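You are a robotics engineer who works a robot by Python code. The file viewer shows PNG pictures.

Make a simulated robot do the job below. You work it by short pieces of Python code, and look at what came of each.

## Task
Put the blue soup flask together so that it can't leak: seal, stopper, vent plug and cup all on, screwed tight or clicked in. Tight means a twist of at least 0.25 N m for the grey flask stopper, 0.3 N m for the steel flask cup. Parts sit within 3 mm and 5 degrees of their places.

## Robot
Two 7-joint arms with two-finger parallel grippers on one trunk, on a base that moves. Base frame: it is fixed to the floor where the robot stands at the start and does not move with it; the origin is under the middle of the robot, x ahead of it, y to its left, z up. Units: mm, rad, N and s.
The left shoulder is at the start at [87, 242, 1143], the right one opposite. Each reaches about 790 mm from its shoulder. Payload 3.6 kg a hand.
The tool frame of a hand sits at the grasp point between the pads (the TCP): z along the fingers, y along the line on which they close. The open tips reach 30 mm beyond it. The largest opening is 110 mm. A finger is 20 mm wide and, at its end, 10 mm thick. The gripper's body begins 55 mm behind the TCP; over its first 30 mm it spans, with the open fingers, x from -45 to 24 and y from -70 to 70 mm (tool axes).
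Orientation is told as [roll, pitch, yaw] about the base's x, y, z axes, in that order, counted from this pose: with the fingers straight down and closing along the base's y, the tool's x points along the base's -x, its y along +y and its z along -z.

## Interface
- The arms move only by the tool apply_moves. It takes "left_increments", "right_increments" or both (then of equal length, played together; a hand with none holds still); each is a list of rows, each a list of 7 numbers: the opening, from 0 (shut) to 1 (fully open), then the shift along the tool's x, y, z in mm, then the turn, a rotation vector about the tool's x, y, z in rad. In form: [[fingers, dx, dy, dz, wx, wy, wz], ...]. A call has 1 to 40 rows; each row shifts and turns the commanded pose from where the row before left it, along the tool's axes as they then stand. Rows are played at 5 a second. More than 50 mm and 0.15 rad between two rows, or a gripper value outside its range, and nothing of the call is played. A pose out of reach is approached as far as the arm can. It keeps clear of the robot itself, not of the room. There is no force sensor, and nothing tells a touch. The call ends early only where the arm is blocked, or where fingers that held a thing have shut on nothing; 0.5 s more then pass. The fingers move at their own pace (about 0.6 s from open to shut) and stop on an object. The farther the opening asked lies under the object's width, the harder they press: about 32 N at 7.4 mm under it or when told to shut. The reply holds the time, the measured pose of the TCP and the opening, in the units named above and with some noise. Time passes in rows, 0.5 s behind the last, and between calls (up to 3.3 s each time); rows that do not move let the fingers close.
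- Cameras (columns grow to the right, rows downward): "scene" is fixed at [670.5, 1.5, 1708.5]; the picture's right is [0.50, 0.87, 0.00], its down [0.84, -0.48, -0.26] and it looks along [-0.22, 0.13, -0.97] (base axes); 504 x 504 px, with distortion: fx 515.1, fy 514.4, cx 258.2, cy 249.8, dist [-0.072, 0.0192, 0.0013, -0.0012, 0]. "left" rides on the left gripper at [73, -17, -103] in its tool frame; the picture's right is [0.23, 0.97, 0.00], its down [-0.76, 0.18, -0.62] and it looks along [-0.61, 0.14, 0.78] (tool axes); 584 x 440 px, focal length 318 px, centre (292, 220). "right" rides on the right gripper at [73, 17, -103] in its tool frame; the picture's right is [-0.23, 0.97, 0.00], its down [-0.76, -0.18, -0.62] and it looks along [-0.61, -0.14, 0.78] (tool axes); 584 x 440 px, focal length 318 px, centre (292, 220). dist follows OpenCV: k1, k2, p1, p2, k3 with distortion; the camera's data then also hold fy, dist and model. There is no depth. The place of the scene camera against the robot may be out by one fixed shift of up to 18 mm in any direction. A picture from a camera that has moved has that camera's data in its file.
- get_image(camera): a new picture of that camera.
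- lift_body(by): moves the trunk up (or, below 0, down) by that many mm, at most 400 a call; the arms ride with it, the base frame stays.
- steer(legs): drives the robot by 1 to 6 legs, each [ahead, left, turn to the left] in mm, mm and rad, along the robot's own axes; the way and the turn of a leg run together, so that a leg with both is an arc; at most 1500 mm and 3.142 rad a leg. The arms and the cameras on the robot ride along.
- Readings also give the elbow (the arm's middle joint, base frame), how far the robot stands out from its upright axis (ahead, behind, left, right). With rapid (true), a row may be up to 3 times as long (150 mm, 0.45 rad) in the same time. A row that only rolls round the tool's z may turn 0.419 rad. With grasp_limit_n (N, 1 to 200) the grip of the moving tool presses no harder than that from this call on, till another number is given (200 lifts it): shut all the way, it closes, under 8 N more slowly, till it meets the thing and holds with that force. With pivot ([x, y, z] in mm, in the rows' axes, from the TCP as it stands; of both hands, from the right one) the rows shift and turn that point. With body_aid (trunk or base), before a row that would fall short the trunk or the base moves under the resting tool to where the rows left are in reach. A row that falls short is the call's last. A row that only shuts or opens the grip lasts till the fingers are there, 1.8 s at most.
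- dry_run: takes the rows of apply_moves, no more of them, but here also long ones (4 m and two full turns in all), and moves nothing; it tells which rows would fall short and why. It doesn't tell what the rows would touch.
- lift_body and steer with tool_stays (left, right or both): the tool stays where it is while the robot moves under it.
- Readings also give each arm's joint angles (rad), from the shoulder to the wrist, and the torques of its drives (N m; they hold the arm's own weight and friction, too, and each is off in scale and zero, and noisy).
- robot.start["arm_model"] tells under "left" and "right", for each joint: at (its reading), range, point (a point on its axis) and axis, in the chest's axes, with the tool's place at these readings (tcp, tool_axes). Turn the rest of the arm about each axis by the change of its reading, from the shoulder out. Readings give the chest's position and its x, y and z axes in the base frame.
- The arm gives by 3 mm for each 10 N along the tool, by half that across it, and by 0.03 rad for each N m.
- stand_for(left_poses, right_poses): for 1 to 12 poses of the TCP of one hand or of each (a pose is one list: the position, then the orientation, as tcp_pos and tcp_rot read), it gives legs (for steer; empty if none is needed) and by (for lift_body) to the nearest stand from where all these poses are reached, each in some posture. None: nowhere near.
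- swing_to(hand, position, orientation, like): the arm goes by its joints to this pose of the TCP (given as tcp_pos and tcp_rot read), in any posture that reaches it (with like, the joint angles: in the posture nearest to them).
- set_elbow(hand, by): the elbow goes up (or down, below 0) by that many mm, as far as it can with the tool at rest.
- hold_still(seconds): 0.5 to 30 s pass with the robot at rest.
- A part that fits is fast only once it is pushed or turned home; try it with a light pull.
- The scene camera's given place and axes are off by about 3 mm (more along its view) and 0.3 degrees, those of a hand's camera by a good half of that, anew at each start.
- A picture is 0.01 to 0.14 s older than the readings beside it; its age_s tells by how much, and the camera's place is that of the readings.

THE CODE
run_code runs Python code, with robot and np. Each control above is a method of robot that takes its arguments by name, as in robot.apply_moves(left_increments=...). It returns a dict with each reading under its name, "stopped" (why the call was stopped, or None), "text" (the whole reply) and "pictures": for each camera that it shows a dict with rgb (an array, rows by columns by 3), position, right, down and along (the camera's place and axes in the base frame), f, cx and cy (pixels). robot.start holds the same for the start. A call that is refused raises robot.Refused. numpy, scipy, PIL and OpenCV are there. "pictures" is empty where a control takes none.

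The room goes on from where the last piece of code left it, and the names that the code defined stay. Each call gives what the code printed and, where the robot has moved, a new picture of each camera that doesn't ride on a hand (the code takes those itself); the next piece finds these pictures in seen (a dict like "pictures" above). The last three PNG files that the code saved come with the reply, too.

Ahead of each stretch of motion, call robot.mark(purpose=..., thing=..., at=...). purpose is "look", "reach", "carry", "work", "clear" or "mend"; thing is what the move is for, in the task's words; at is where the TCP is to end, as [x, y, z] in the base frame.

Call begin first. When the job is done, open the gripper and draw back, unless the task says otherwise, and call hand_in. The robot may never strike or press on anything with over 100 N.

Request:
begin()

```text
The code runs in /workdir/runs/start0.
t: 0.0
left_tcp_pos: [343.1, 280.4, 1080.8]
left_tcp_rot: [0.002, 0.001, 0.002]
left_width: 110.0
left_joint angles: [1.962, 1.213, -1.276, 2.337, 2.855, -2.367, 2.08]
left_joint torques: [7.92, 0.01, 3.59, -1.95, -0.08, -0.01, 0.04]
left_elbow: [215.3, 525.4, 1180.3]
right_tcp_pos: [444.6, -97.3, 1108.8]
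right_tcp_rot: [0.0, 0.001, 0.0]
right_width: 110.1
right_joint angles: [2.276, 0.501, -1.698, 1.812, -1.731, 1.936, -2.485]
right_joint torques: [12.31, -1.78, 7.02, -4.45, 0.01, 0.1, 0.17]
right_elbow: [336.7, -365.6, 1279.8]
trunk travel left (down, up): [-259.0, 504.0]
robot x, y, heading: [-0.1, -1.5, -0.002]
stands out: [503.0, 270.0, 591.0, 428.0]
chest position: [67.7, -0.3, 1145.3]
chest axes: [[0.9824, 0.0, -0.1868], [0.0, 1.0, -0.0001], [0.1868, 0.0001, 0.9824]]
at 0 s; pictures: scene
```

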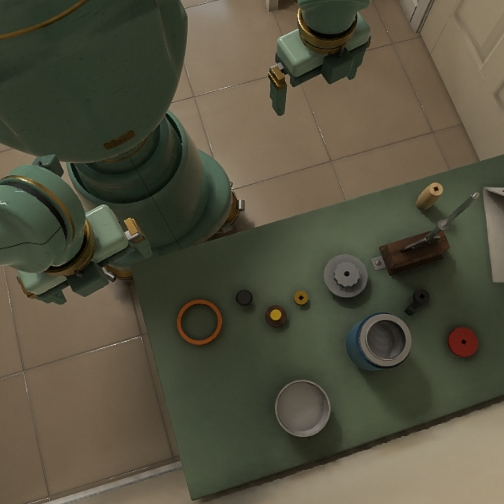

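```python
from PIL import Image
import cv2
print(robot.start.keys())
print(robot.start['arm_model'])
def save(p,name,crop=None,s=1):
    im=Image.fromarray(np.asarray(p['rgb']).astype(np.uint8))
    if crop: im=im.crop(crop)
    if s!=1: im=im.resize((int(im.width*s),int(im.height*s)),Image.LANCZOS)
    im.save(name)
def pic(c):
    return robot.get_image(camera=c)['pictures'][c]
S=[pic('scene') for i in range(8)]
S0=dict(S[0]); S0['rgb']=np.mean([s['rgb'] for s in S],0)
print({k:v for k,v in S0.items() if k!='rgb'})
save(S0,'s.png',(150,160,504,460),4)
L0=pic('left');R0=pic('right')
save(L0,'l.png',s=2);save(R0,'r.png',s=2)
for p in (L0,R0): print({k:v for k,v in p.items() if k!='rgb'})
```

```text
dict_keys(['stopped', 'text', 't', 'left_tcp_pos', 'left_tcp_rot', 'left_width', 'left_joint angles', 'left_joint torques', 'left_elbow', 'right_tcp_pos', 'right_tcp_rot', 'right_width', 'right_joint angles', 'right_joint torques', 'right_elbow', 'trunk travel left (down, up)', 'robot x, y, heading', 'stands out', 'chest position', 'chest axes', 'pictures', 'arm_model'])
{'left': {'at': [1.96123, 1.2137, -1.27671, 2.33647, 2.85606, -2.36597, 2.08008], 'range': [[-1.15192, 2.96706], [-0.40143, 2.56563], [-2.56563, 2.56563], [0.03491, 2.51327], [-2.86234, 2.86234], [-2.86234, 2.86234], [-3.00197, 3.00197]], 'point': [[19.3, 173.6, 0.2], [19.3, 241.6, 0.2], [49.6, 329.3, 12.7], [141.1, 524.2, 59.6], [189.5, 455.0, 106.7], [247.1, 280.6, 174.7], [257.4, 280.6, 120.7]], 'axis': [[0.0, -1.0, -0.0001], [-0.3811, -0.0001, 0.9245], [-0.3231, -0.9369, -0.1333], [0.6159, -0.1013, -0.7813], [-0.294, 0.8905, -0.3472], [-0.8371, 0.4213, 0.349], [-0.1877, 0.0007, 0.9822]], 'slides': [False, False, False, False, False, False, False], 'tcp': [282.8, 280.5, -11.9], 'tool_axes': [[-0.9822, -0.0015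, -0.1877], [-0.0013, 1.0, -0.0009], [0.1877, -0.0007, -0.9822]]}, 'right': {'at': [2.27504, 0.50056, -1.69873, 1.81165, -1.73119, 1.93592, -2.48448], 'range': [[-1.15192, 2.96706], [-0.40143, 2.56563], [-2.56563, 2.56563], [0.03491, 2.51327], [-2.86234, 2.86234], [-2.86234, 2.86234], [-3.00197, 3.00197]], 'point': [[19.4, -173.8, 0.2], [19.4, -241.8, 0.2], [81.9, -286.7, 53.4], [240.8, -366.2, 183.6], [288.0, -285.3, 207.6], [341.5, -97.4, 221.3], [351.7, -97.4, 167.2]], 'axis': [[0.0, -1.0, -0.0001], [0.6479, 0.0001, -0.7617], [0.6683, -0.48, 0.5684], [-0.596, 0.1118, 0.7952], [0.2729, 0.9595, 0.0697], [-0.4266, 0.6854, -0.5901], [0.1865, 0.0, -0.9825]], 'slides': [False, False, False, False, False, False, False], 'tcp': [376.9, -97.4, 34.6], 'tool_axes': [[-0.9825, -0.0004, -0.1865], [-0.0004, 1.0, -0.0001], [0.1865, 0.0, -0.9825]]}}
{'position': array([6.7050e+02, 1.5000e+00, 1.7085e+03]), 'right': array([0.4994, 0.8664, 0.    ]), 'down': array([ 0.8368, -0.4824, -0.2589]), 'along': array([-0.2243,  0.1293, -0.9659]), 'f': 515.1, 'cx': 258.2, 'cy': 249.8, 'fy': 514.4, 'dist': array([-0.072 ,  0.0192,  0.0013, -0.0012,  0.    ]), 'model': 'radial', 'age_s': 0.046}
{'position': array([ 270.8,  263.4, 1184. ]), 'right': array([-2.266e-01,  9.740e-01, -1.000e-04]), 'down': array([0.7612, 0.1772, 0.6238]), 'along': array([ 0.6075,  0.1413, -0.7816]), 'f': 317.9, 'cx': 292.0, 'cy': 220.0, 'age_s': 0.026}
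{'position': array([ 372.5,  -80.5, 1212. ]), 'right': array([ 2.277e-01,  9.737e-01, -2.000e-04]), 'down': array([ 0.7619, -0.1781,  0.6228]), 'along': array([ 0.6064, -0.1419, -0.7824]), 'f': 317.9, 'cx': 292.0, 'cy': 220.0, 'age_s': 0.042}
at 0 s; pictures: s.png, l.png, r.png
```

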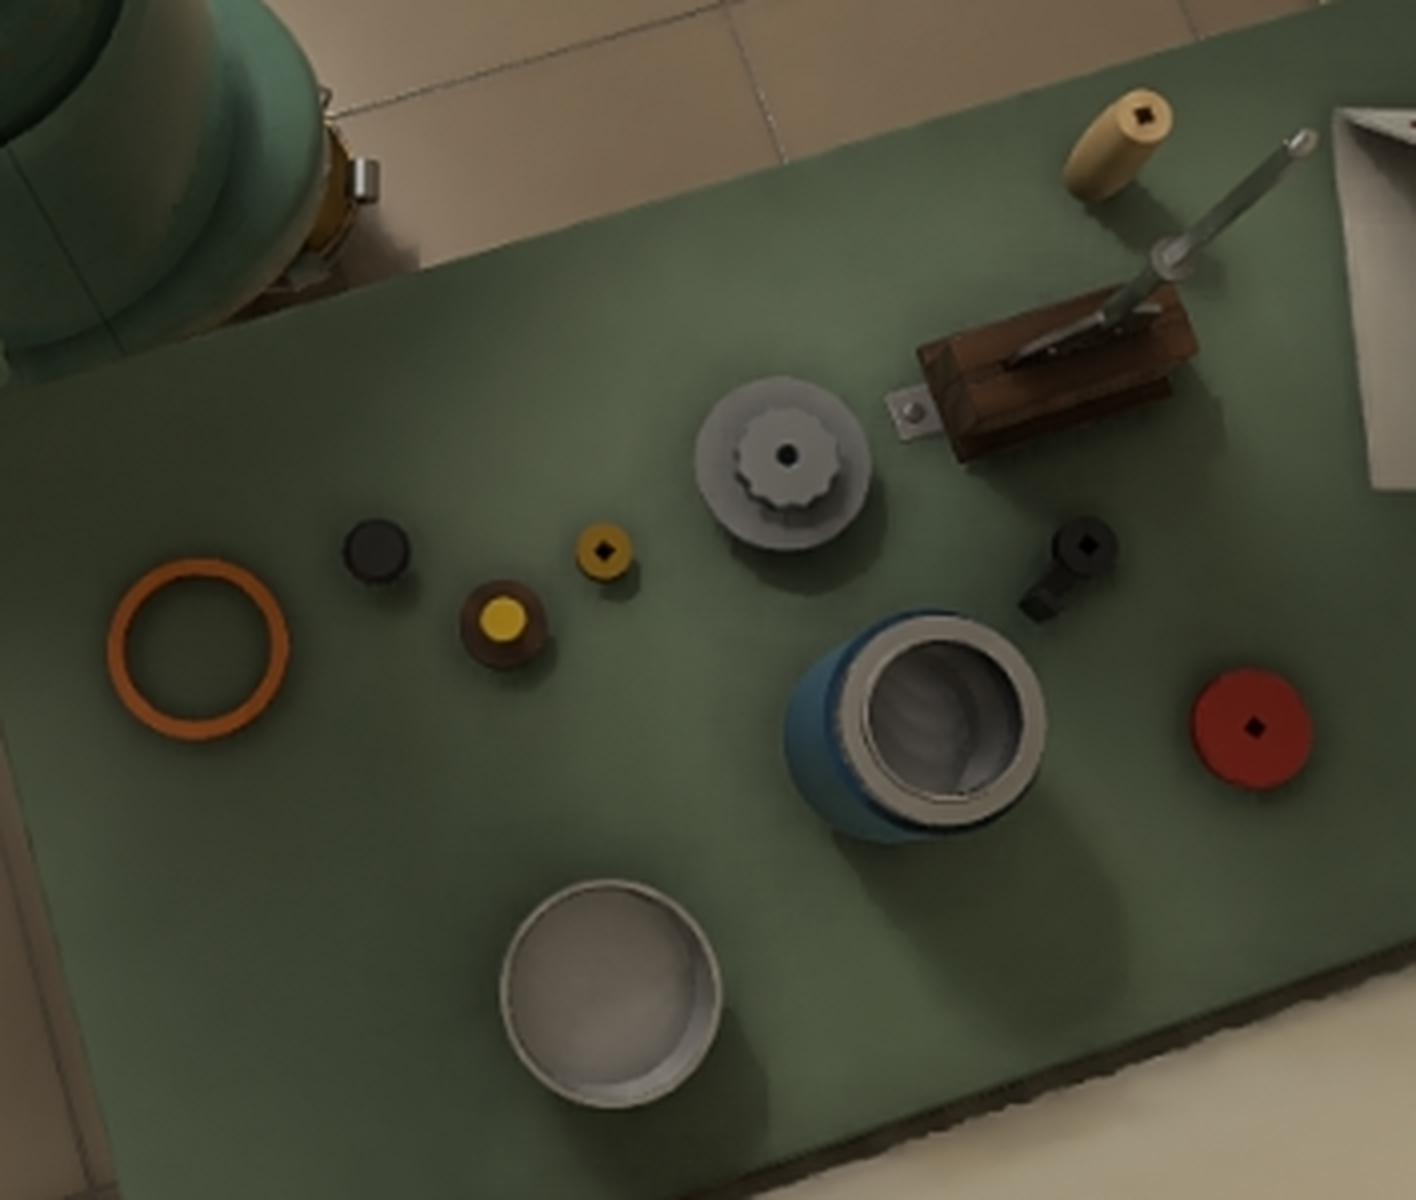

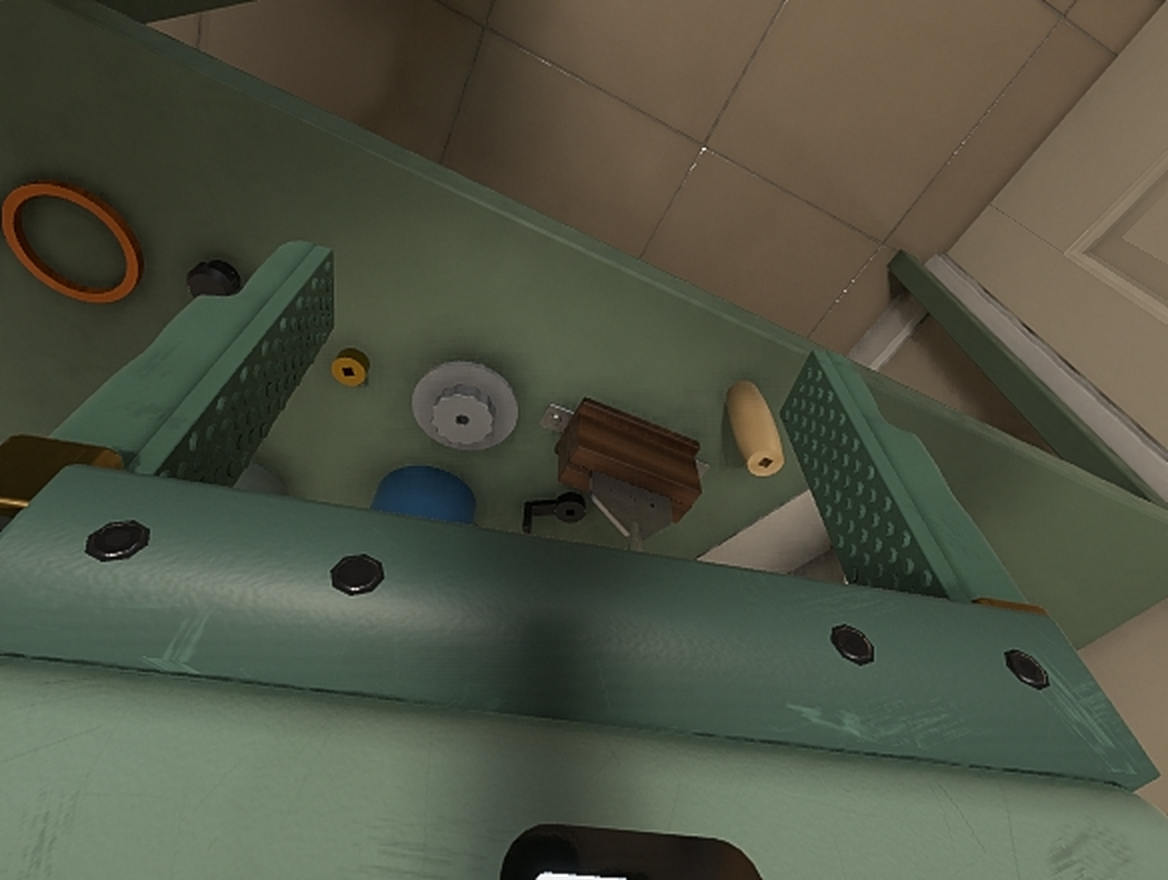

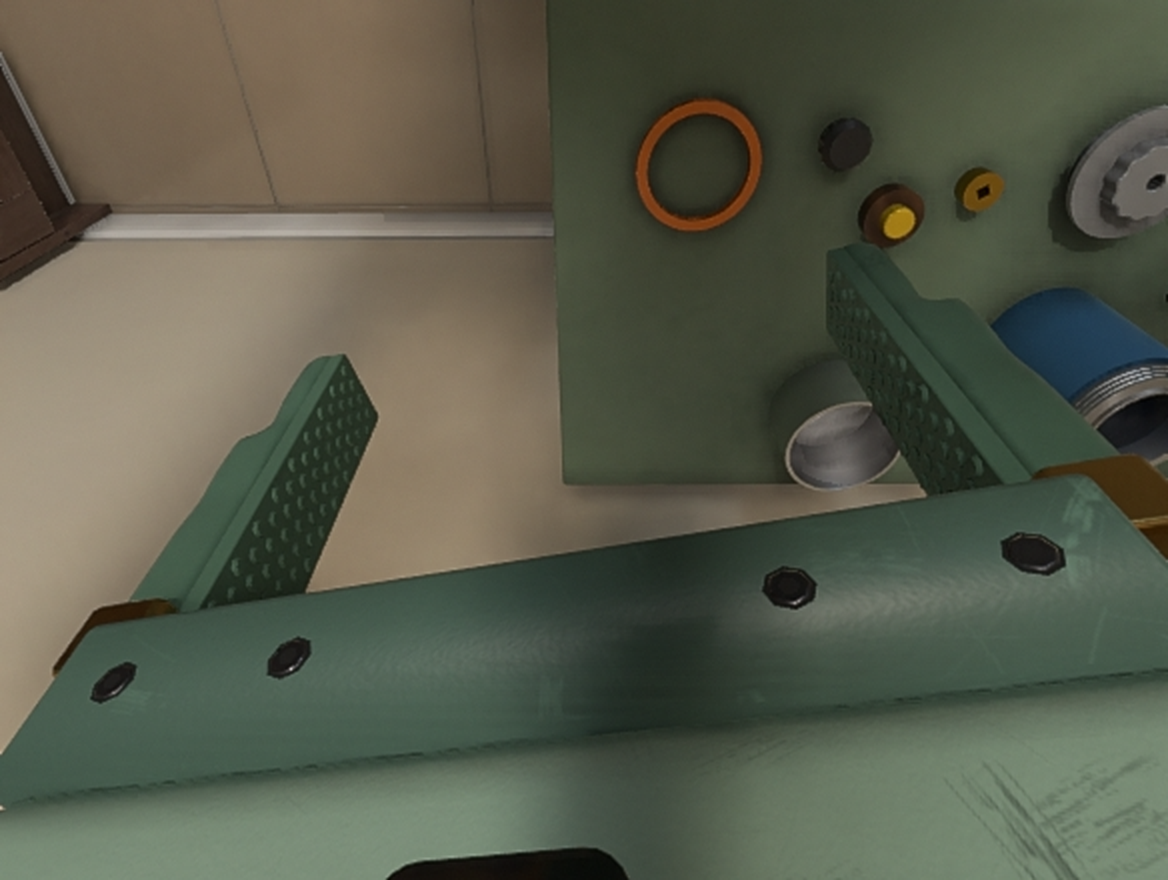

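```python
def avg(c,n=6):
    ps=[pic(c) for i in range(n)]
    p=dict(ps[0]); p['rgb']=np.mean([s['rgb'] for s in ps],0)
    for k in ('position','right','down','along'): p[k]=np.mean([s[k] for s in ps],0)
    return p
def save(p,name,crop=None,s=1,g=1.0):
    a=np.asarray(p['rgb'] if isinstance(p,dict) else p).astype(float)
    a=255*(a/255)**g
    im=Image.fromarray(a.clip(0,255).astype(np.uint8))
    if crop: im=im.crop(crop)
    if s!=1: im=im.resize((int(im.width*s),int(im.height*s)),Image.BICUBIC)
    im.save(name)
L0=avg('left',8);R0=avg('right',8)
save(L0,'l.png',(0,70,280,280),5,0.65)
save(R0,'r.png',(304,30,584,260),5,0.65)
save(S0,'s.png',(220,240,420,440),7,0.65)
```

```text
at 0 s; pictures: l.png, r.png, s.png
```

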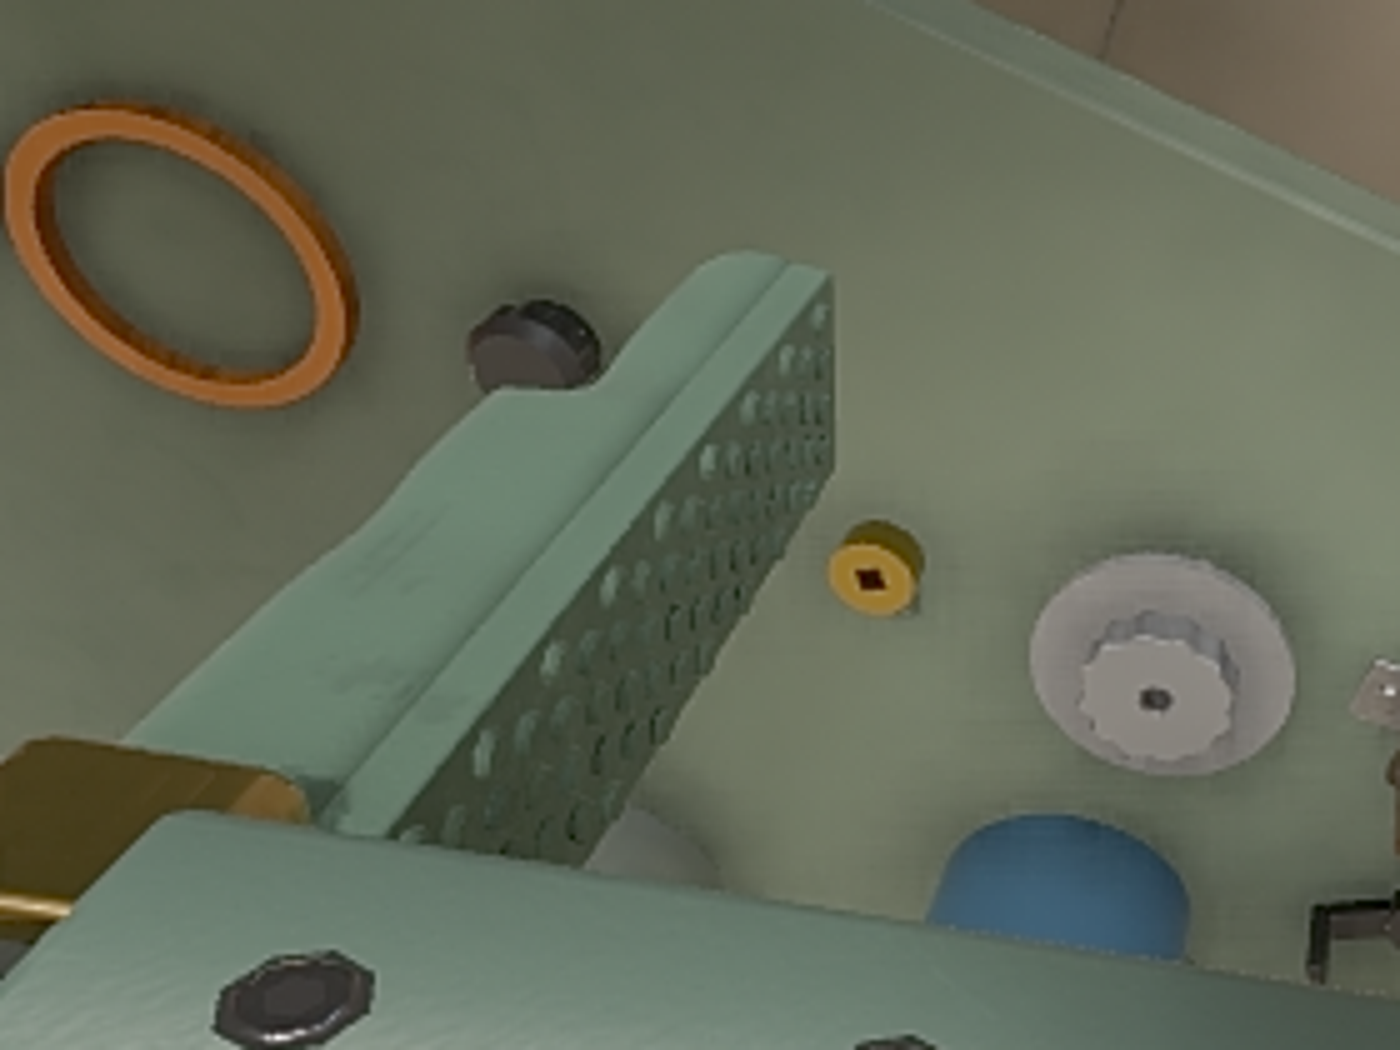

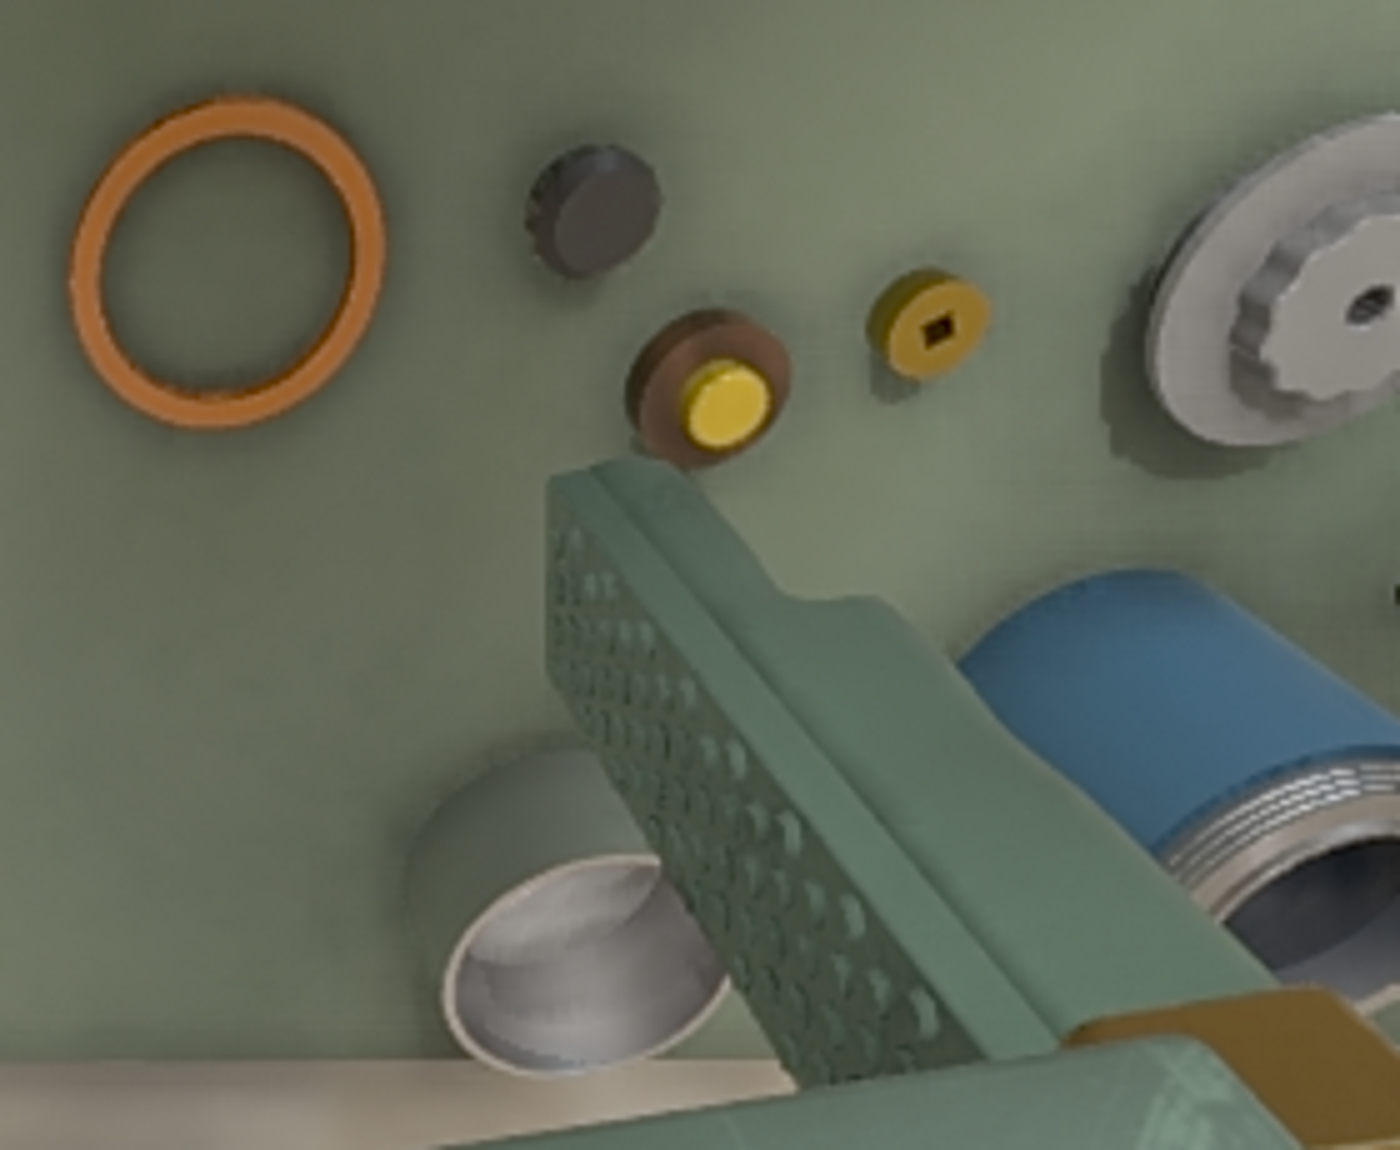

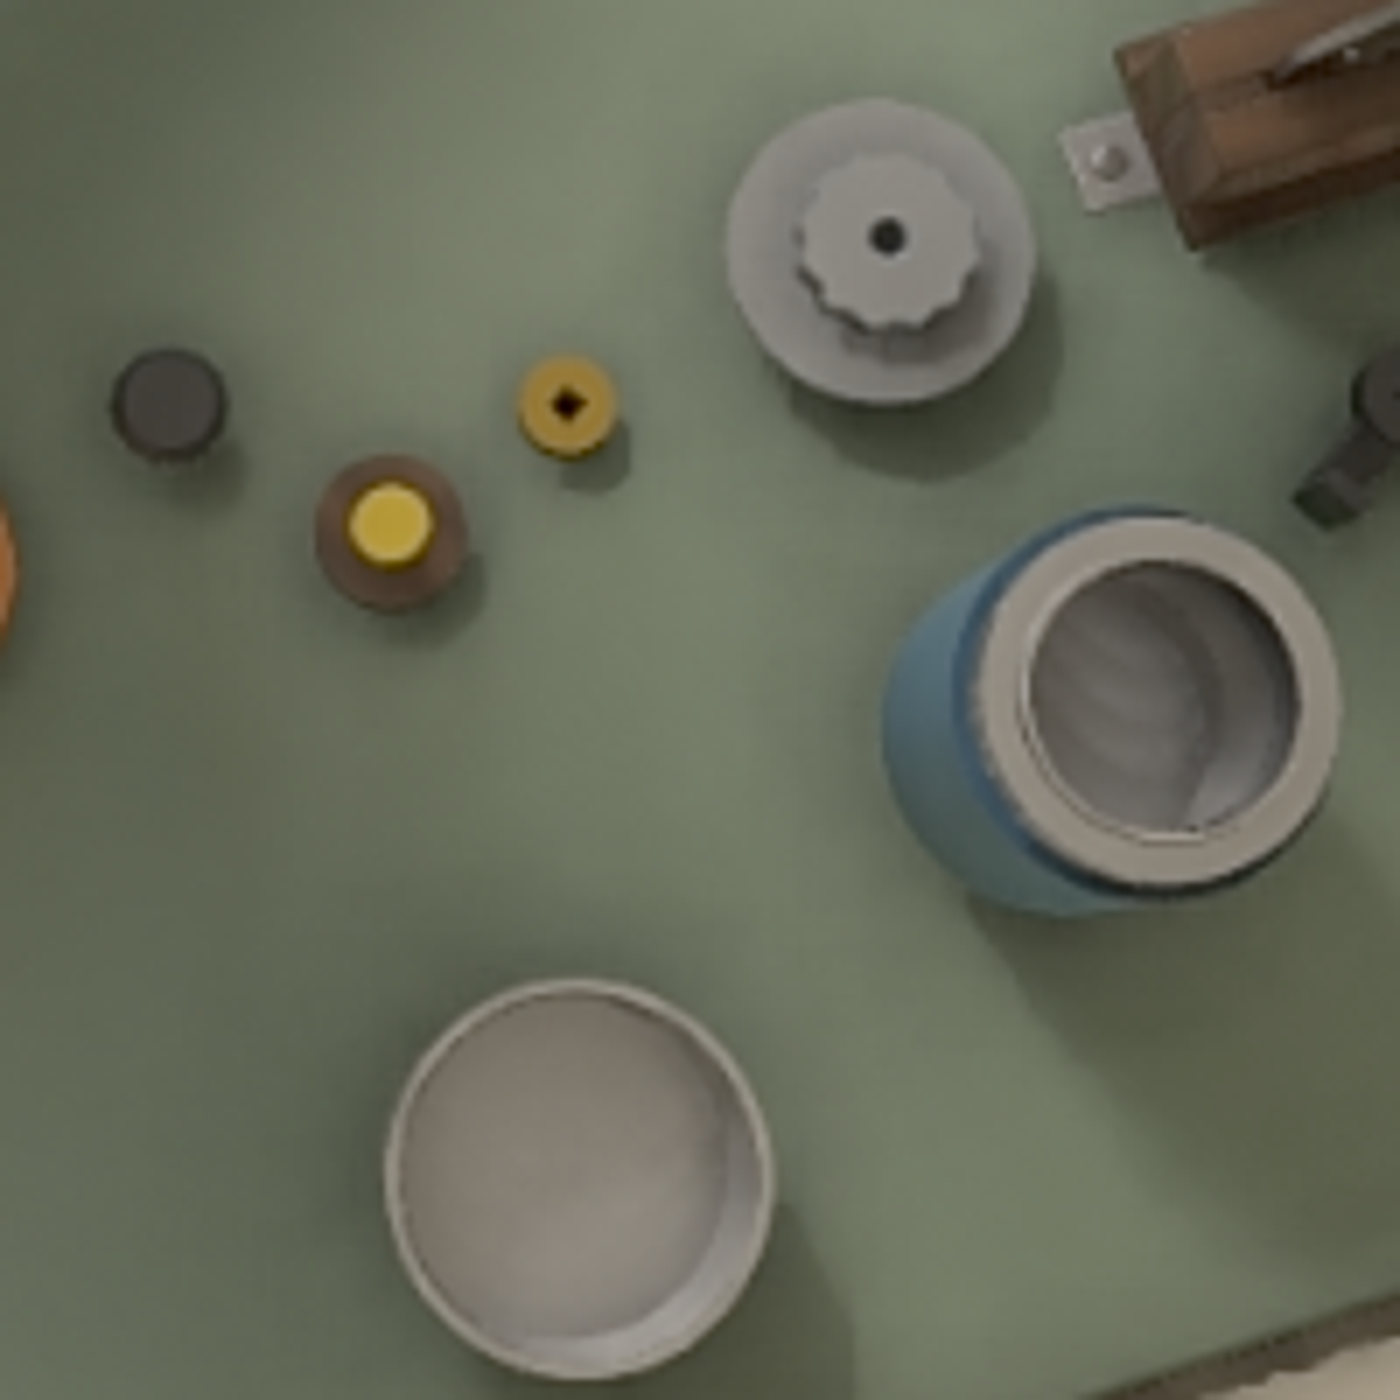

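```python
from scipy.optimize import least_squares
from scipy.spatial.transform import Rotation as Rot
def Rc(p): return np.array([p['right'],p['down'],p['along']])
def ray(p,u,v):
    if 'dist' in p:
        K=np.array([[p['f'],0,p['cx']],[0,p['fy'],p['cy']],[0,0,1]])
        x,y=cv2.undistortPoints(np.array([[[u,v]]],float),K,np.array(p['dist']))[0,0]
    else: x,y=(u-p['cx'])/p['f'],(v-p['cy'])/p['f']
    d=Rc(p).T@np.array([x,y,1]); return d/np.linalg.norm(d)
def proj(p,X):
    X=np.atleast_2d(X); c=(X-p['position'])@Rc(p).T
    x=c[:,0]/c[:,2];y=c[:,1]/c[:,2]
    if 'dist' in p:
        k1,k2,p1,p2,k3=p['dist'];r2=x*x+y*y;k=1+k1*r2+k2*r2**2
        x,y=x*k+2*p1*x*y+p2*(r2+2*x*x),y*k+p1*(r2+2*y*y)+2*p2*x*y
    return np.c_[p['f']*x+p['cx'],p.get('fy',p['f'])*y+p['cy']]
def tri(obs):
    A=np.zeros((3,3));b=np.zeros(3)
    for p,(u,v) in obs:
        d=ray(p,u,v);M=np.eye(3)-np.outer(d,d);A+=M;b+=M@p['position']
    X=np.linalg.solve(A,b)
    return X,[np.round(proj(p,X)[0]-uv,1) for p,uv in obs]
def onz(p,u,v,z):
    d=ray(p,u,v);return p['position']+d*(z-p['position'][2])/d[2]
l=lambda x,y:(x/5,70+y/5); r=lambda x,y:(304+x/5,30+y/5); s=lambda x,y:(220+x/7,240+y/7)
pts={'stophole':(l(1155,698),r(1371,303),s(887,236)),'yel':(l(871,579),r(937,328),s(568,402)),
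'black':(l(520,366),r(603,221),s(168,402)),'ring':(l(176,258),r(228,265),(150+198/4,160+649/4))}
for k,(a,b,c) in pts.items():
    X,e=tri([(L0,a),(R0,b)]); print(k,X.round(1),e, 'scene at z',onz(S0,*c,X[2]).round(1))
print(tri([(R0,r(729,406)),(S0,s(391,522))]))
print(tri([(R0,r(590,965)),(S0,s(579,1178))]))
```

```text
stophole [570.5 239.  801.2] [array([0.1, 0.4]), array([-0.3, -0.5])] scene at z [578.4 239.1 801.2]
yel [564.3 148.5 775.5] [array([0., 0.]), array([-0. , -0.1])] scene at z [571.5 149.4 775.5]
black [512.5  58.  782.7] [array([0.3, 1.1]), array([-0.4, -1.1])] scene at z [520.3  58.3 782.7]
ring [506.5 -33.8 770.4] [array([0. , 0.1]), array([-0. , -0.1])] scene at z [517.7 -33.7 770.4]
(array([574.6178995 ,  94.78473812, 774.66516166]), [array([-1.1,  0.7]), array([ 0.5, -0.7])])
(array([737.62417917,  49.89634658, 811.10278492]), [array([-0.7,  0.3]), array([ 0.4, -0.5])])
at 0 s; pictures: none, as the robot has not moved
```

```python
from scipy.ndimage import map_coordinates, gaussian_filter1d
def circ(c,rad,a,n=None):
    if n is None: e1,e2=np.array([1,0,0.]),np.array([0,1,0.])
    else:
        n=np.array(n,float)/np.linalg.norm(n); e1=np.cross([0,1,0],n) if abs(n[1])<.9 else np.cross([1,0,0],n); e1/=np.linalg.norm(e1); e2=np.cross(n,e1)
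    return np.array(c,float)+rad*(np.outer(np.cos(a),e1)+np.outer(np.sin(a),e2))
AA=np.linspace(0,2*np.pi,181)
def show(p,name,crop=None,s=4,g=0.7,circles=(),points=(),grid=0):
    a=255*(np.asarray(p['rgb'],float)/255)**g
    if crop is None: crop=(0,0,a.shape[1],a.shape[0])
    crop=[int(x) for x in crop]
    im=Image.fromarray(a.clip(0,255).astype(np.uint8)).crop(crop)
    im=np.array(im.resize((int(im.width*s),int(im.height*s)),Image.BICUBIC))
    cols=[(255,0,0),(0,255,0),(0,255,255),(255,0,255),(255,255,0),(255,255,255)]
    for i,c in enumerate(circles):
        uv=(proj(p,circ(c[0],c[1],AA[::2],c[2] if len(c)>2 else None))-crop[:2])*s
        for q in uv: cv2.circle(im,(int(q[0]),int(q[1])),1,cols[i%6],-1)
    for q in points:
        q=(np.array(q)-crop[:2])*s; cv2.circle(im,(int(q[0]),int(q[1])),2,(255,255,255),-1)
    if grid:
        for x in range(-(-crop[0]//grid)*grid,crop[2],grid):
            X=int((x-crop[0])*s);cv2.line(im,(X,0),(X,8),(255,255,0),1);cv2.putText(im,str(x),(X+2,20),0,0.4,(255,255,0))
        for y in range(-(-crop[1]//grid)*grid,crop[3],grid):
            Y=int((y-crop[1])*s);cv2.line(im,(0,Y),(8,Y),(255,255,0),1);cv2.putText(im,str(y),(10,Y+4),0,0.4,(255,255,0))
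    Image.fromarray(im).save(name)
def shifted(p,d):
    q=dict(p);q['position']=p['position']+np.array(d);return q
# scene shift from points
XX={k:tri([(L0,a),(R0,b)])[0] for k,(a,b,c) in pts.items()}
def f(d): return np.concatenate([proj(shifted(S0,d),XX[k])[0]-pts[k][2] for k in ('stophole','yel','black')])
o=least_squares(f,[0,0,0.]);print(o.x,o.fun)
SH=np.array([-7.6,-0.4,0]);S1=shifted(S0,SH)
print('plug',tri([(R0,r(729,406)),(S1,s(391,522))]))
print('cup',tri([(R0,r(590,970)),(S1,s(579,1178))]))
def dia(p,a,b,z): return np.linalg.norm(onz(p,*a,z)-onz(p,*b,z)).round(1)
print('ring',onz(S1,150+198/4,160+649/4,770),dia(S1,(150+107/4,322),(150+289/4,322),770),dia(S1,(150+125/4,322),(150+272/4,322),770))
print('cup',dia(S1,s(385,1178),s(775,1178),825))
print('stop',dia(S1,s(727,250),s(1035,250),785),dia(S1,s(800,240),s(977,240),801),dia(S1,s(868,236),s(906,236),801))
print('plug',dia(S1,s(349,522),s(433,522),790),dia(S1,s(315,535),s(468,535),775))
for z in (860,880,900): print('flask',z,onz(S1,*s(1160,700),z),dia(S1,s(978,700),s(1340,700),z),dia(S1,s(1022,700),s(1300,700),z))
print('table corner',tri([(R0,(564/2,484/2)),(S1,(193,497))]))
save(S0,'s.png',None,3,0.7)
```

```text
[-7.42868206 -0.70166205  1.6770075 ] [ 0.00036547 -0.18704762 -0.08225996  0.31434397  0.08131992 -0.12361115]
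plug (array([568.92053198,  91.87499593, 785.58163309]), [array([ 0., -0.]), array([-0.,  0.])])
cup (array([729.627093  ,  47.68790788, 821.78993393]), [array([ 0.2, -0.1]), array([-0.1,  0.1])])
ring [510.04538717 -34.10902137 770.        ] 83.0 67.0
cup 92.1
stop 81.2 45.9 9.9
plug 21.5 39.7
flask 860 [703.02396421 219.37241803 860.        ] 85.6 65.7
flask 880 [702.07820194 214.2275172  880.        ] 83.6 64.2
flask 900 [701.13243967 209.08261636 900.        ] 81.6 62.6
table corner (array([ 766.27194875, -189.32145206,  765.16043126]), [array([ 1.5, -0.4]), array([-1.5,  0.8])])
at 0 s; pictures: s.png
```

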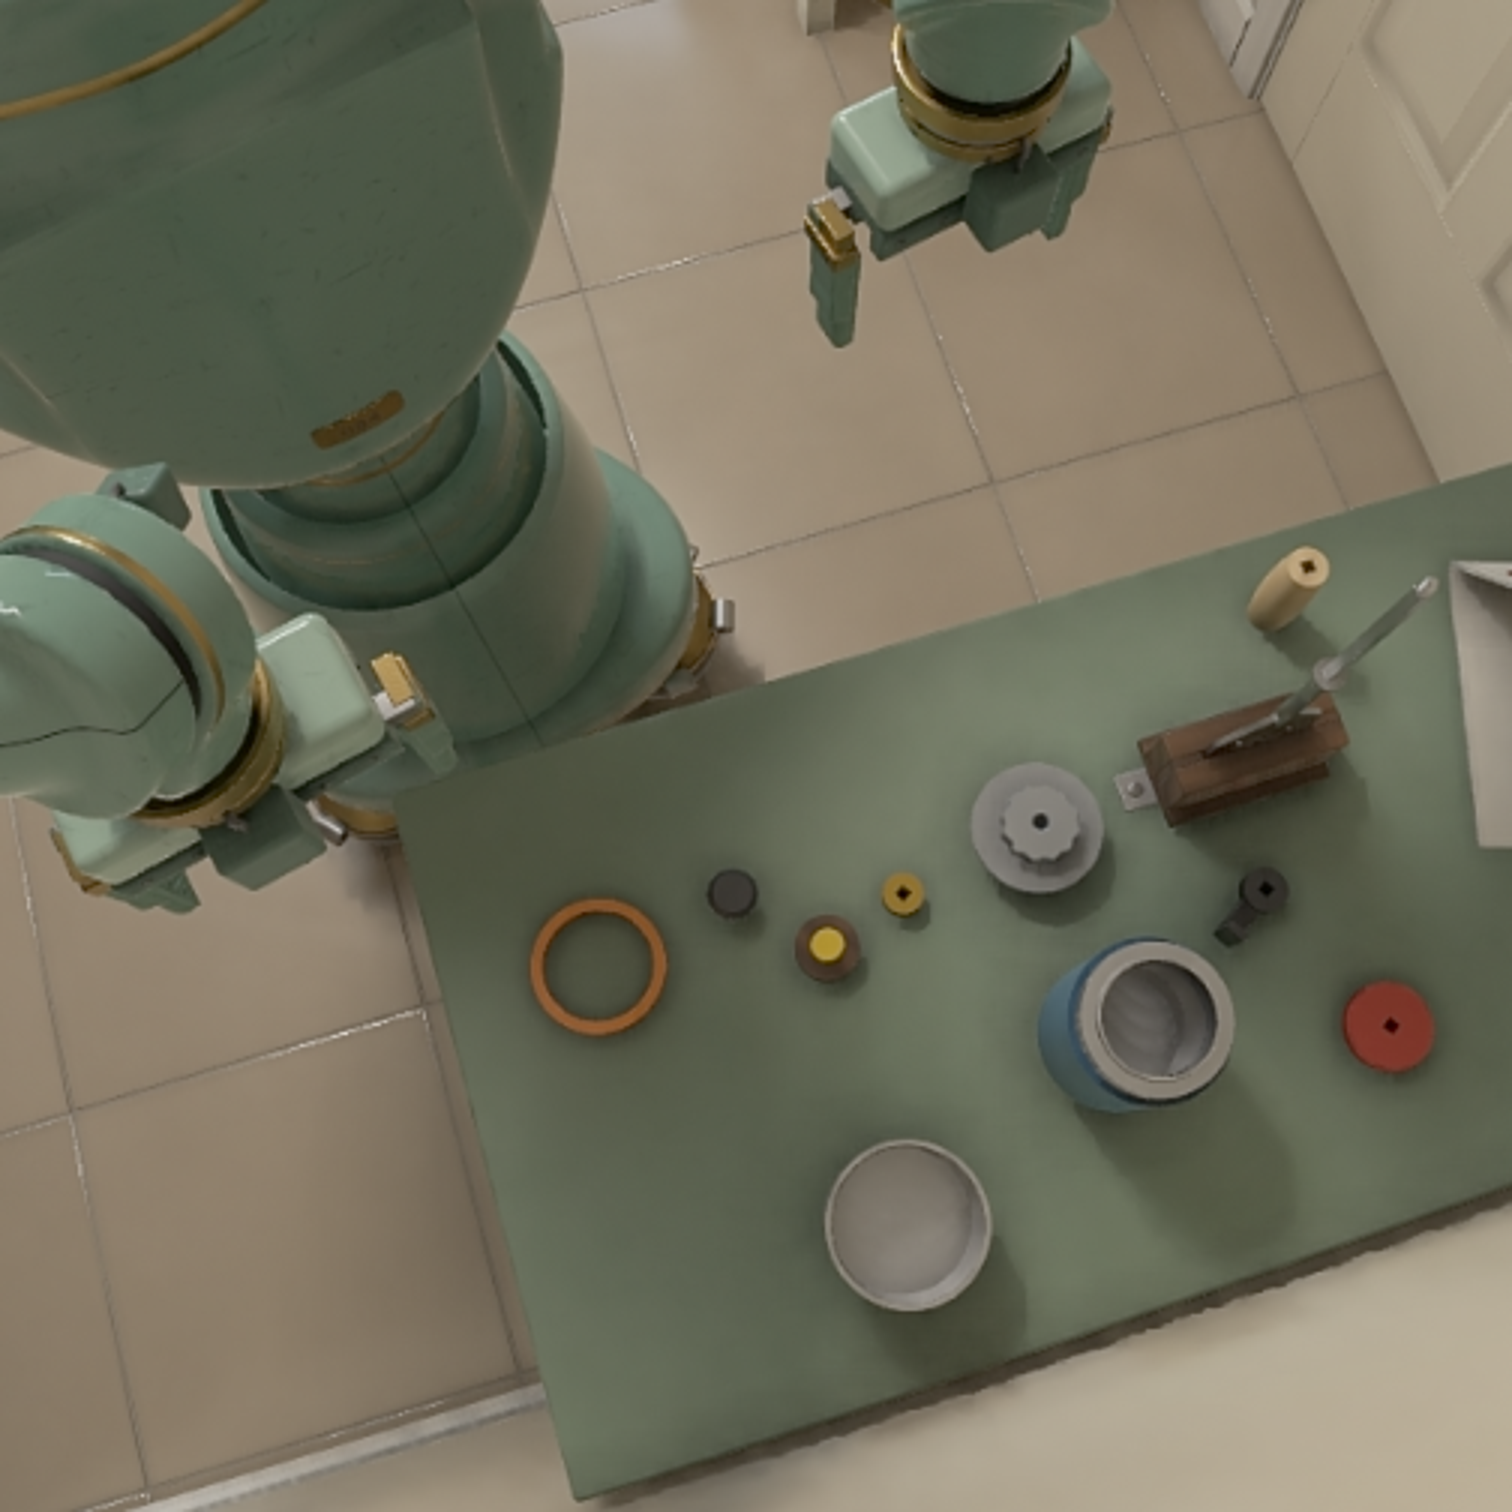

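```python
TZ=763
for n,q in dict(c1=(397,793),e2=(1511,465),c3=(578,1492),e4=(1511,1183),guard=(1264,890),guard2=(1228,935),red=(1390,1026),vise1=(1120,790),vise2=(1172,822),vise3=(1328,775),handleb=(1270,612),box=(1480,847),box2=(1452,565)).items():
    print(n,onz(S1,q[0]/3,q[1]/3,TZ).round())
print('handle top',tri([(L0,(765/2,461/2)),(S1,(1308/3,567/3))]))
print('vise top corner',tri([(L0,(700/2,490/2)),(S1,(1333/3,692/3))]))
for z in (900,930,960,990,1020): print('tang',onz(S1,1427/3,585/3,z).round(),onz(S1,1328/3,673/3,z-90).round())
print('slot',onz(S1,1210/3,752/3,805),onz(S1,1320/3,712/3,805))
print('wall foot',onz(S1,0,503,0),onz(S1,540/3,1400/3,0),onz(R0,100,118,0),onz(R0,270,118,0),onz(R0,100,106,0),onz(R0,270,105,0))
FC=np.array([702,214.])
cs=[((702,214.5,880),41.8),((702,214.5,880),32),((702,214.5,763),45),((702,214.5,860),45),((729.6,47.7,822),46),((729.6,47.7,763),46)]
show(R0,'r.png',(370,100,584,260),6,circles=cs)
show(S1,'s.png',(260,290,430,450),7,circles=cs)
show(L0,'l.png',(100,160,400,300),5,circles=cs)
```

```text
c1 [349. -93. 763.]
e2 [520. 663. 763.]
c3 [ 767. -188.  763.]
e4 [898. 377. 763.]
guard [674. 347. 763.]
guard2 [686. 311. 763.]
red [784. 367. 763.]
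vise1 [575. 303. 763.]
vise2 [609. 321. 763.]
vise3 [634. 425. 763.]
handleb [524. 456. 763.]
box [722. 483. 763.]
box2 [558. 582. 763.]
handle top (array([524.23507606, 452.99359885, 844.64087144]), [array([0.2, 0.1]), array([-0.1,  0.1])])
vise top corner (array([593.6348717 , 436.63764941, 807.04038037]), [array([1. , 0.5]), array([-0.8,  0.5])])
tang [576. 478. 900.] [582. 442. 810.]
tang [579. 460. 930.] [585. 427. 840.]
tang [582. 442. 960.] [588. 412. 870.]
tang [586. 425. 990.] [590. 397. 900.]
tang [ 589.  407. 1020.] [593. 383. 930.]
slot [586.87304966 351.06128383 805.        ] [599.96256018 424.95776909 805.        ]
wall foot [ 572.52904368 -874.44329861    0.        ] [ 751.91434879 -331.44589834    0.        ] [ 649.4493037  -910.83211301    0.        ] [ 799.67017984 -268.23212301    0.        ] [ 608.31240128 -883.31804269    0.        ] [ 751.39986245 -254.72752356    0.        ]
at 0 s; pictures: r.png, s.png, l.png
```

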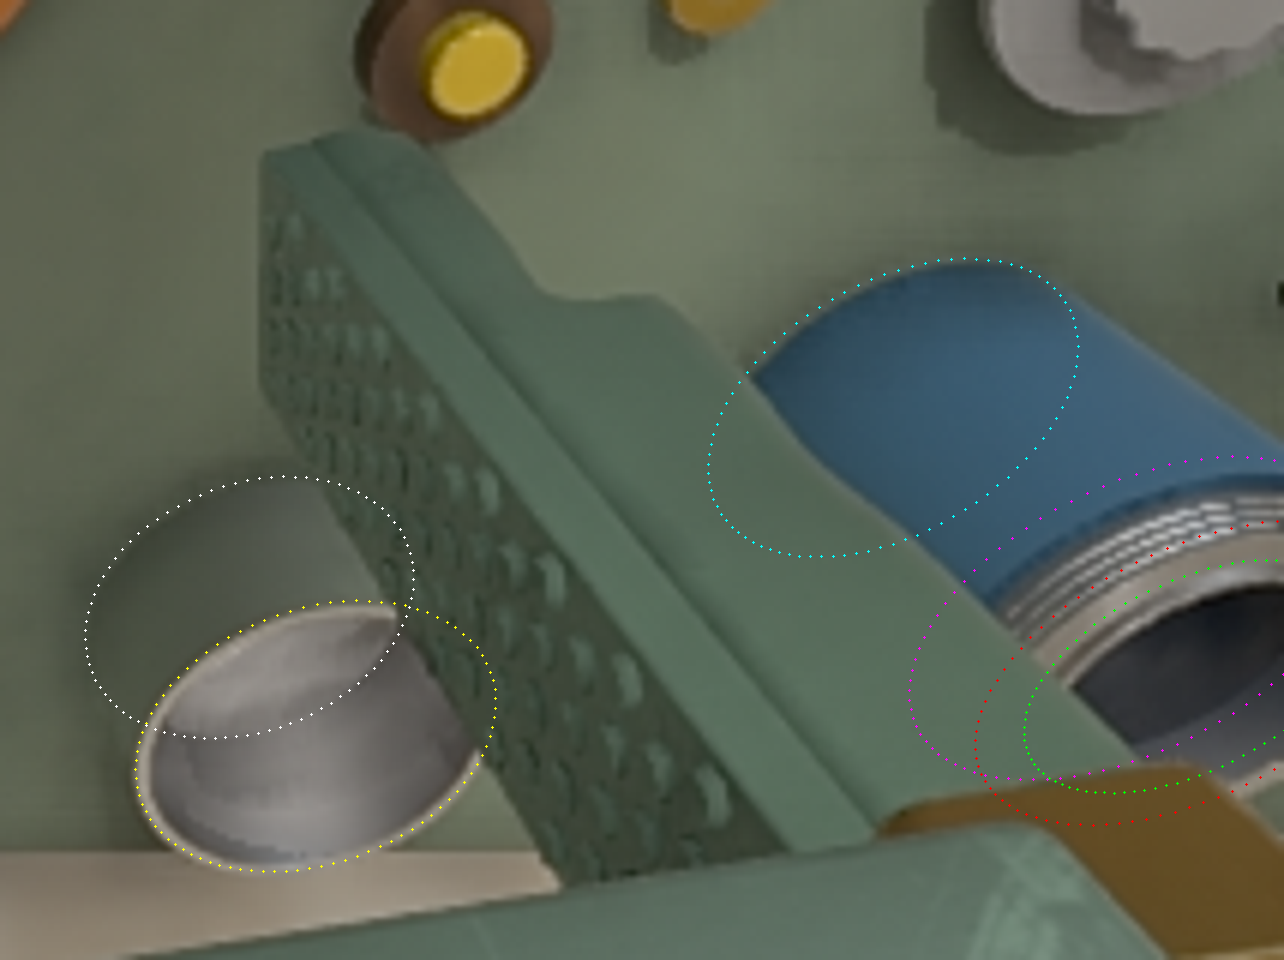

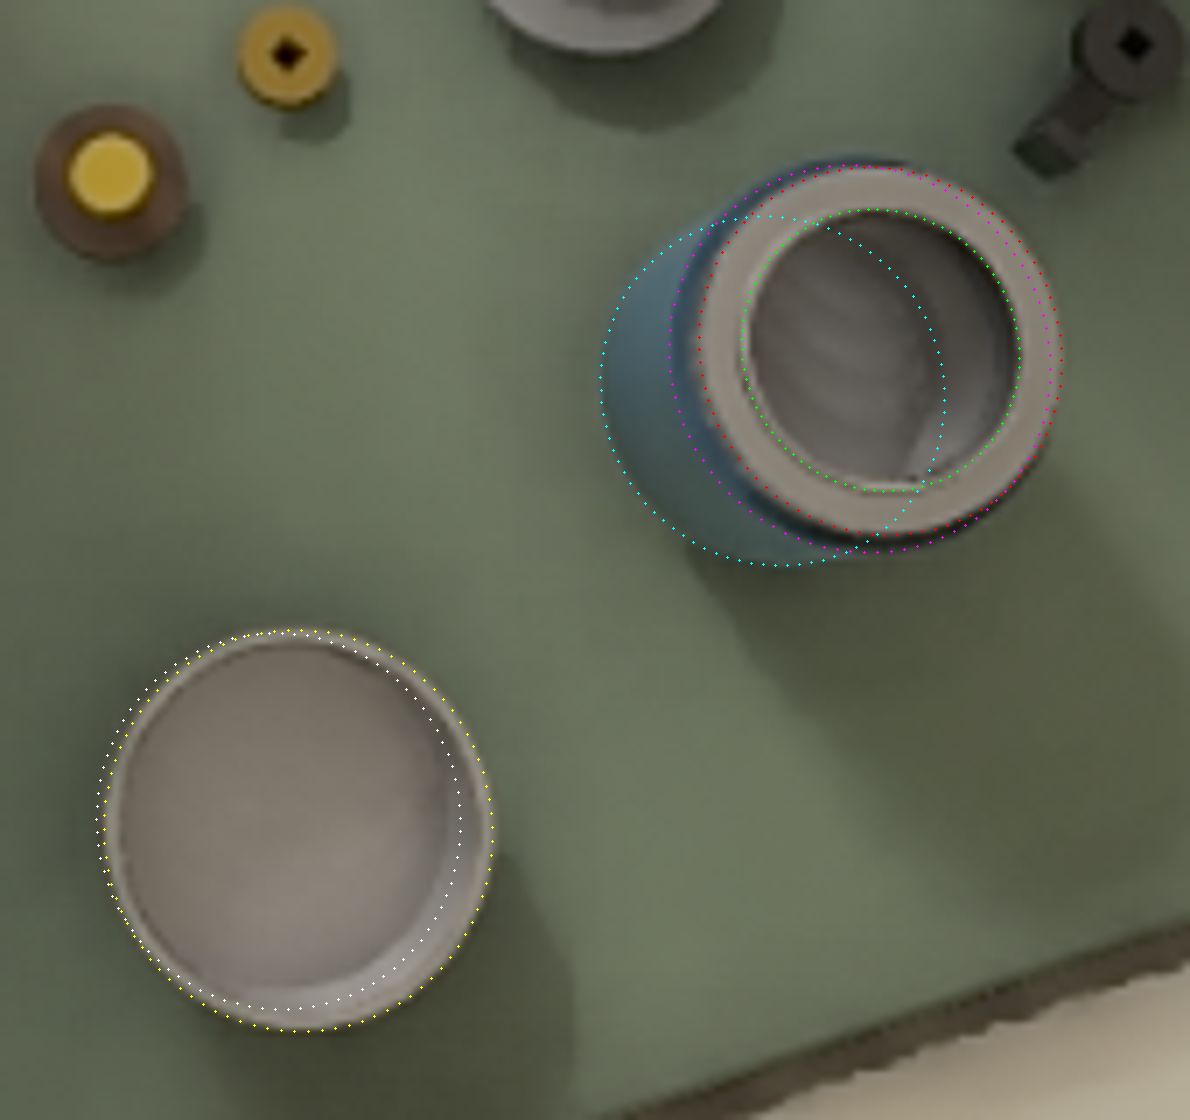

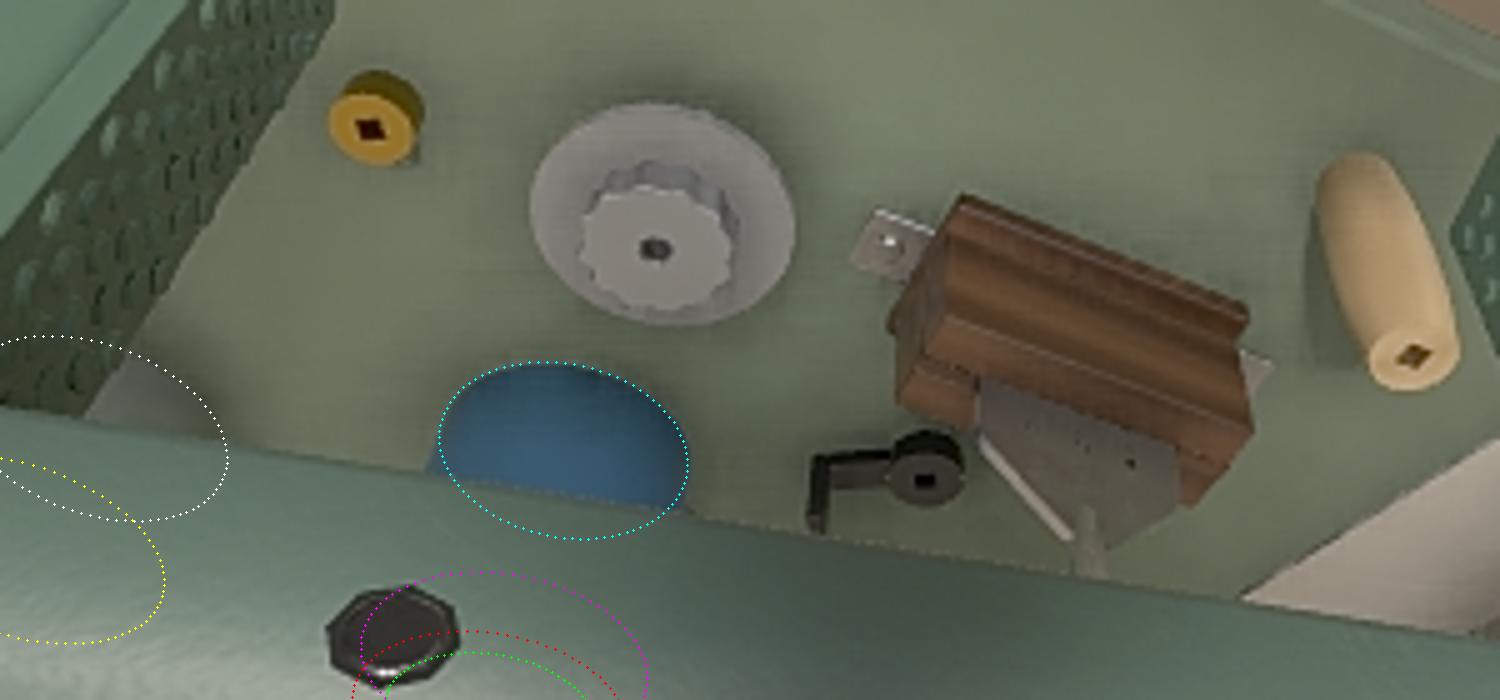

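```python
AM=robot.start['arm_model']; RD=np.diag([-1.,1,-1])
def rpy2R(a): return Rot.from_euler('xyz',a).as_matrix()@RD
def R2rpy(R): return Rot.from_matrix(R@RD).as_euler('xyz')
def Rz(a): return Rot.from_euler('z',a).as_matrix()
def down(yaw): return rpy2R([0,0,yaw])
def rod(k,t):
    K=np.array([[0,-k[2],k[1]],[k[2],0,-k[0]],[-k[1],k[0],0]]);return np.eye(3)+np.sin(t)*K+(1-np.cos(t))*K@K
def fk(h,q,ch):
    m=AM[h];R=ch[1].copy();t=ch[0].copy();P=[];A=[]
    for i in range(7):
        p=np.array(m['point'][i]);a=np.array(m['axis'][i]);a=a/np.linalg.norm(a)
        P.append(R@p+t);A.append(R@a)
        Ri=rod(a,q[i]-m['at'][i]); t=t+R@(p-Ri@p);R=R@Ri
    tcp=R@np.array(m['tcp'])+t;Rt=R@np.array(m['tool_axes']).T
    P=np.array(P);A=np.array(A)
    J=np.r_[np.cross(A,tcp-P).T,A.T]
    return tcp,Rt,P,J
def chest(r): return np.array(r['chest position'],float),np.array(r['chest axes'],float).T
st=robot.start;CH0=chest(st)
for h in('left','right'):
    t,R,P,J=fk(h,st[h+'_joint angles'],CH0);print(t.round(1),R2rpy(R).round(3),P[3].round(),P[5].round())
def ik(h,q,p,R,ch,it=60,k0=0.05):
    q=np.array(q,float);rg=np.array(AM[h]['range']);mid=rg.mean(1);hw=(rg[:,1]-rg[:,0])/2
    for i in range(it):
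        t,Rt,P,J=fk(h,q,ch);J=J.copy();J[:3]/=300
        e=np.r_[(p-t)/300,Rot.from_matrix(R@Rt.T).as_rotvec()]
        Jp=J.T@np.linalg.inv(J@J.T+1e-4*np.eye(6))
        dq=Jp@e+((np.eye(7)-Jp@J)@(-k0*((q-mid)/hw)**5) if i<it-5 else 0)
        q=np.clip(q+dq*min(1,0.3/max(abs(dq).max(),1e-9)),rg[:,0],rg[:,1])
    t,Rt,P,J=fk(h,q,ch)
    return q,np.linalg.norm(p-t)+300*np.linalg.norm(Rot.from_matrix(R@Rt.T).as_rotvec()),P
def chest_at(x,y,hd,dz=0): return Rz(hd)@CH0[0]+[x,y,dz],Rz(hd)@CH0[1]
def side(az,tilt):
    z=np.array([np.cos(az)*np.cos(tilt),np.sin(az)*np.cos(tilt),-np.sin(tilt)]);y=np.array([np.sin(az),-np.cos(az),0]);return np.c_[np.cross(y,z),y,z]
print(side(0.5,0.3))
print('wheels',onz(S1,730/3,615/3,50),onz(S1,360/3,840/3,50),'skirt',onz(S1,690/3,570/3,150),onz(S1,620/3,720/3,150))
print('column',[ (z,onz(S1,365/3,610/3,z).round(),onz(S1,520/3,470/3,z).round(),onz(S1,205/3,490/3,z).round()) for z in (550,650,750)])
P6=lambda p,R:list(map(float,p))+list(map(float,R2rpy(R)))
print(robot.stand_for(left_poses=[P6([570,239,815],down(0)),P6([702,214,960],down(0)),P6([569,92,805],down(0))],right_poses=[P6([510,-34,795],down(0)),P6([702,214,930],down(0.5)),P6([730,48,820],down(0))])['text'])
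```

```text
[ 343.6  280.2 1081.1] [ 0.001 -0.004 -0.   ] [ 218.  524. 1178.] [ 343.  280. 1271.]
[ 444.3  -97.7 1109.4] [ 0.001 -0.001  0.001] [ 338. -367. 1281.] [ 444.  -98. 1299.]
[[ 0.25934338  0.47942554  0.83838664]
 [ 0.14167993 -0.87758256  0.45801271]
 [ 0.95533649  0.         -0.29552021]]
wheels [114.95647515 258.37476579  50.        ] [ 139.58311413 -222.94708125   50.        ] skirt [ 81.47829962 230.91687752 150.        ] [192.17446852  85.08627108 150.        ]
column [(550, array([130., -70., 550.]), array([ 84.,  94., 550.]), array([ -32., -139.,  550.])), (650, array([176., -64., 650.]), array([134.,  86., 650.]), array([  28., -127.,  650.])), (750, array([222., -57., 750.]), array([184.,  78., 750.]), array([  88., -115.,  750.]))]
legs: [[225.0, 300.0, 0.0], [0.0, 0.0, -0.262]]
by: -100.0
at 0 s; pictures: scene
```

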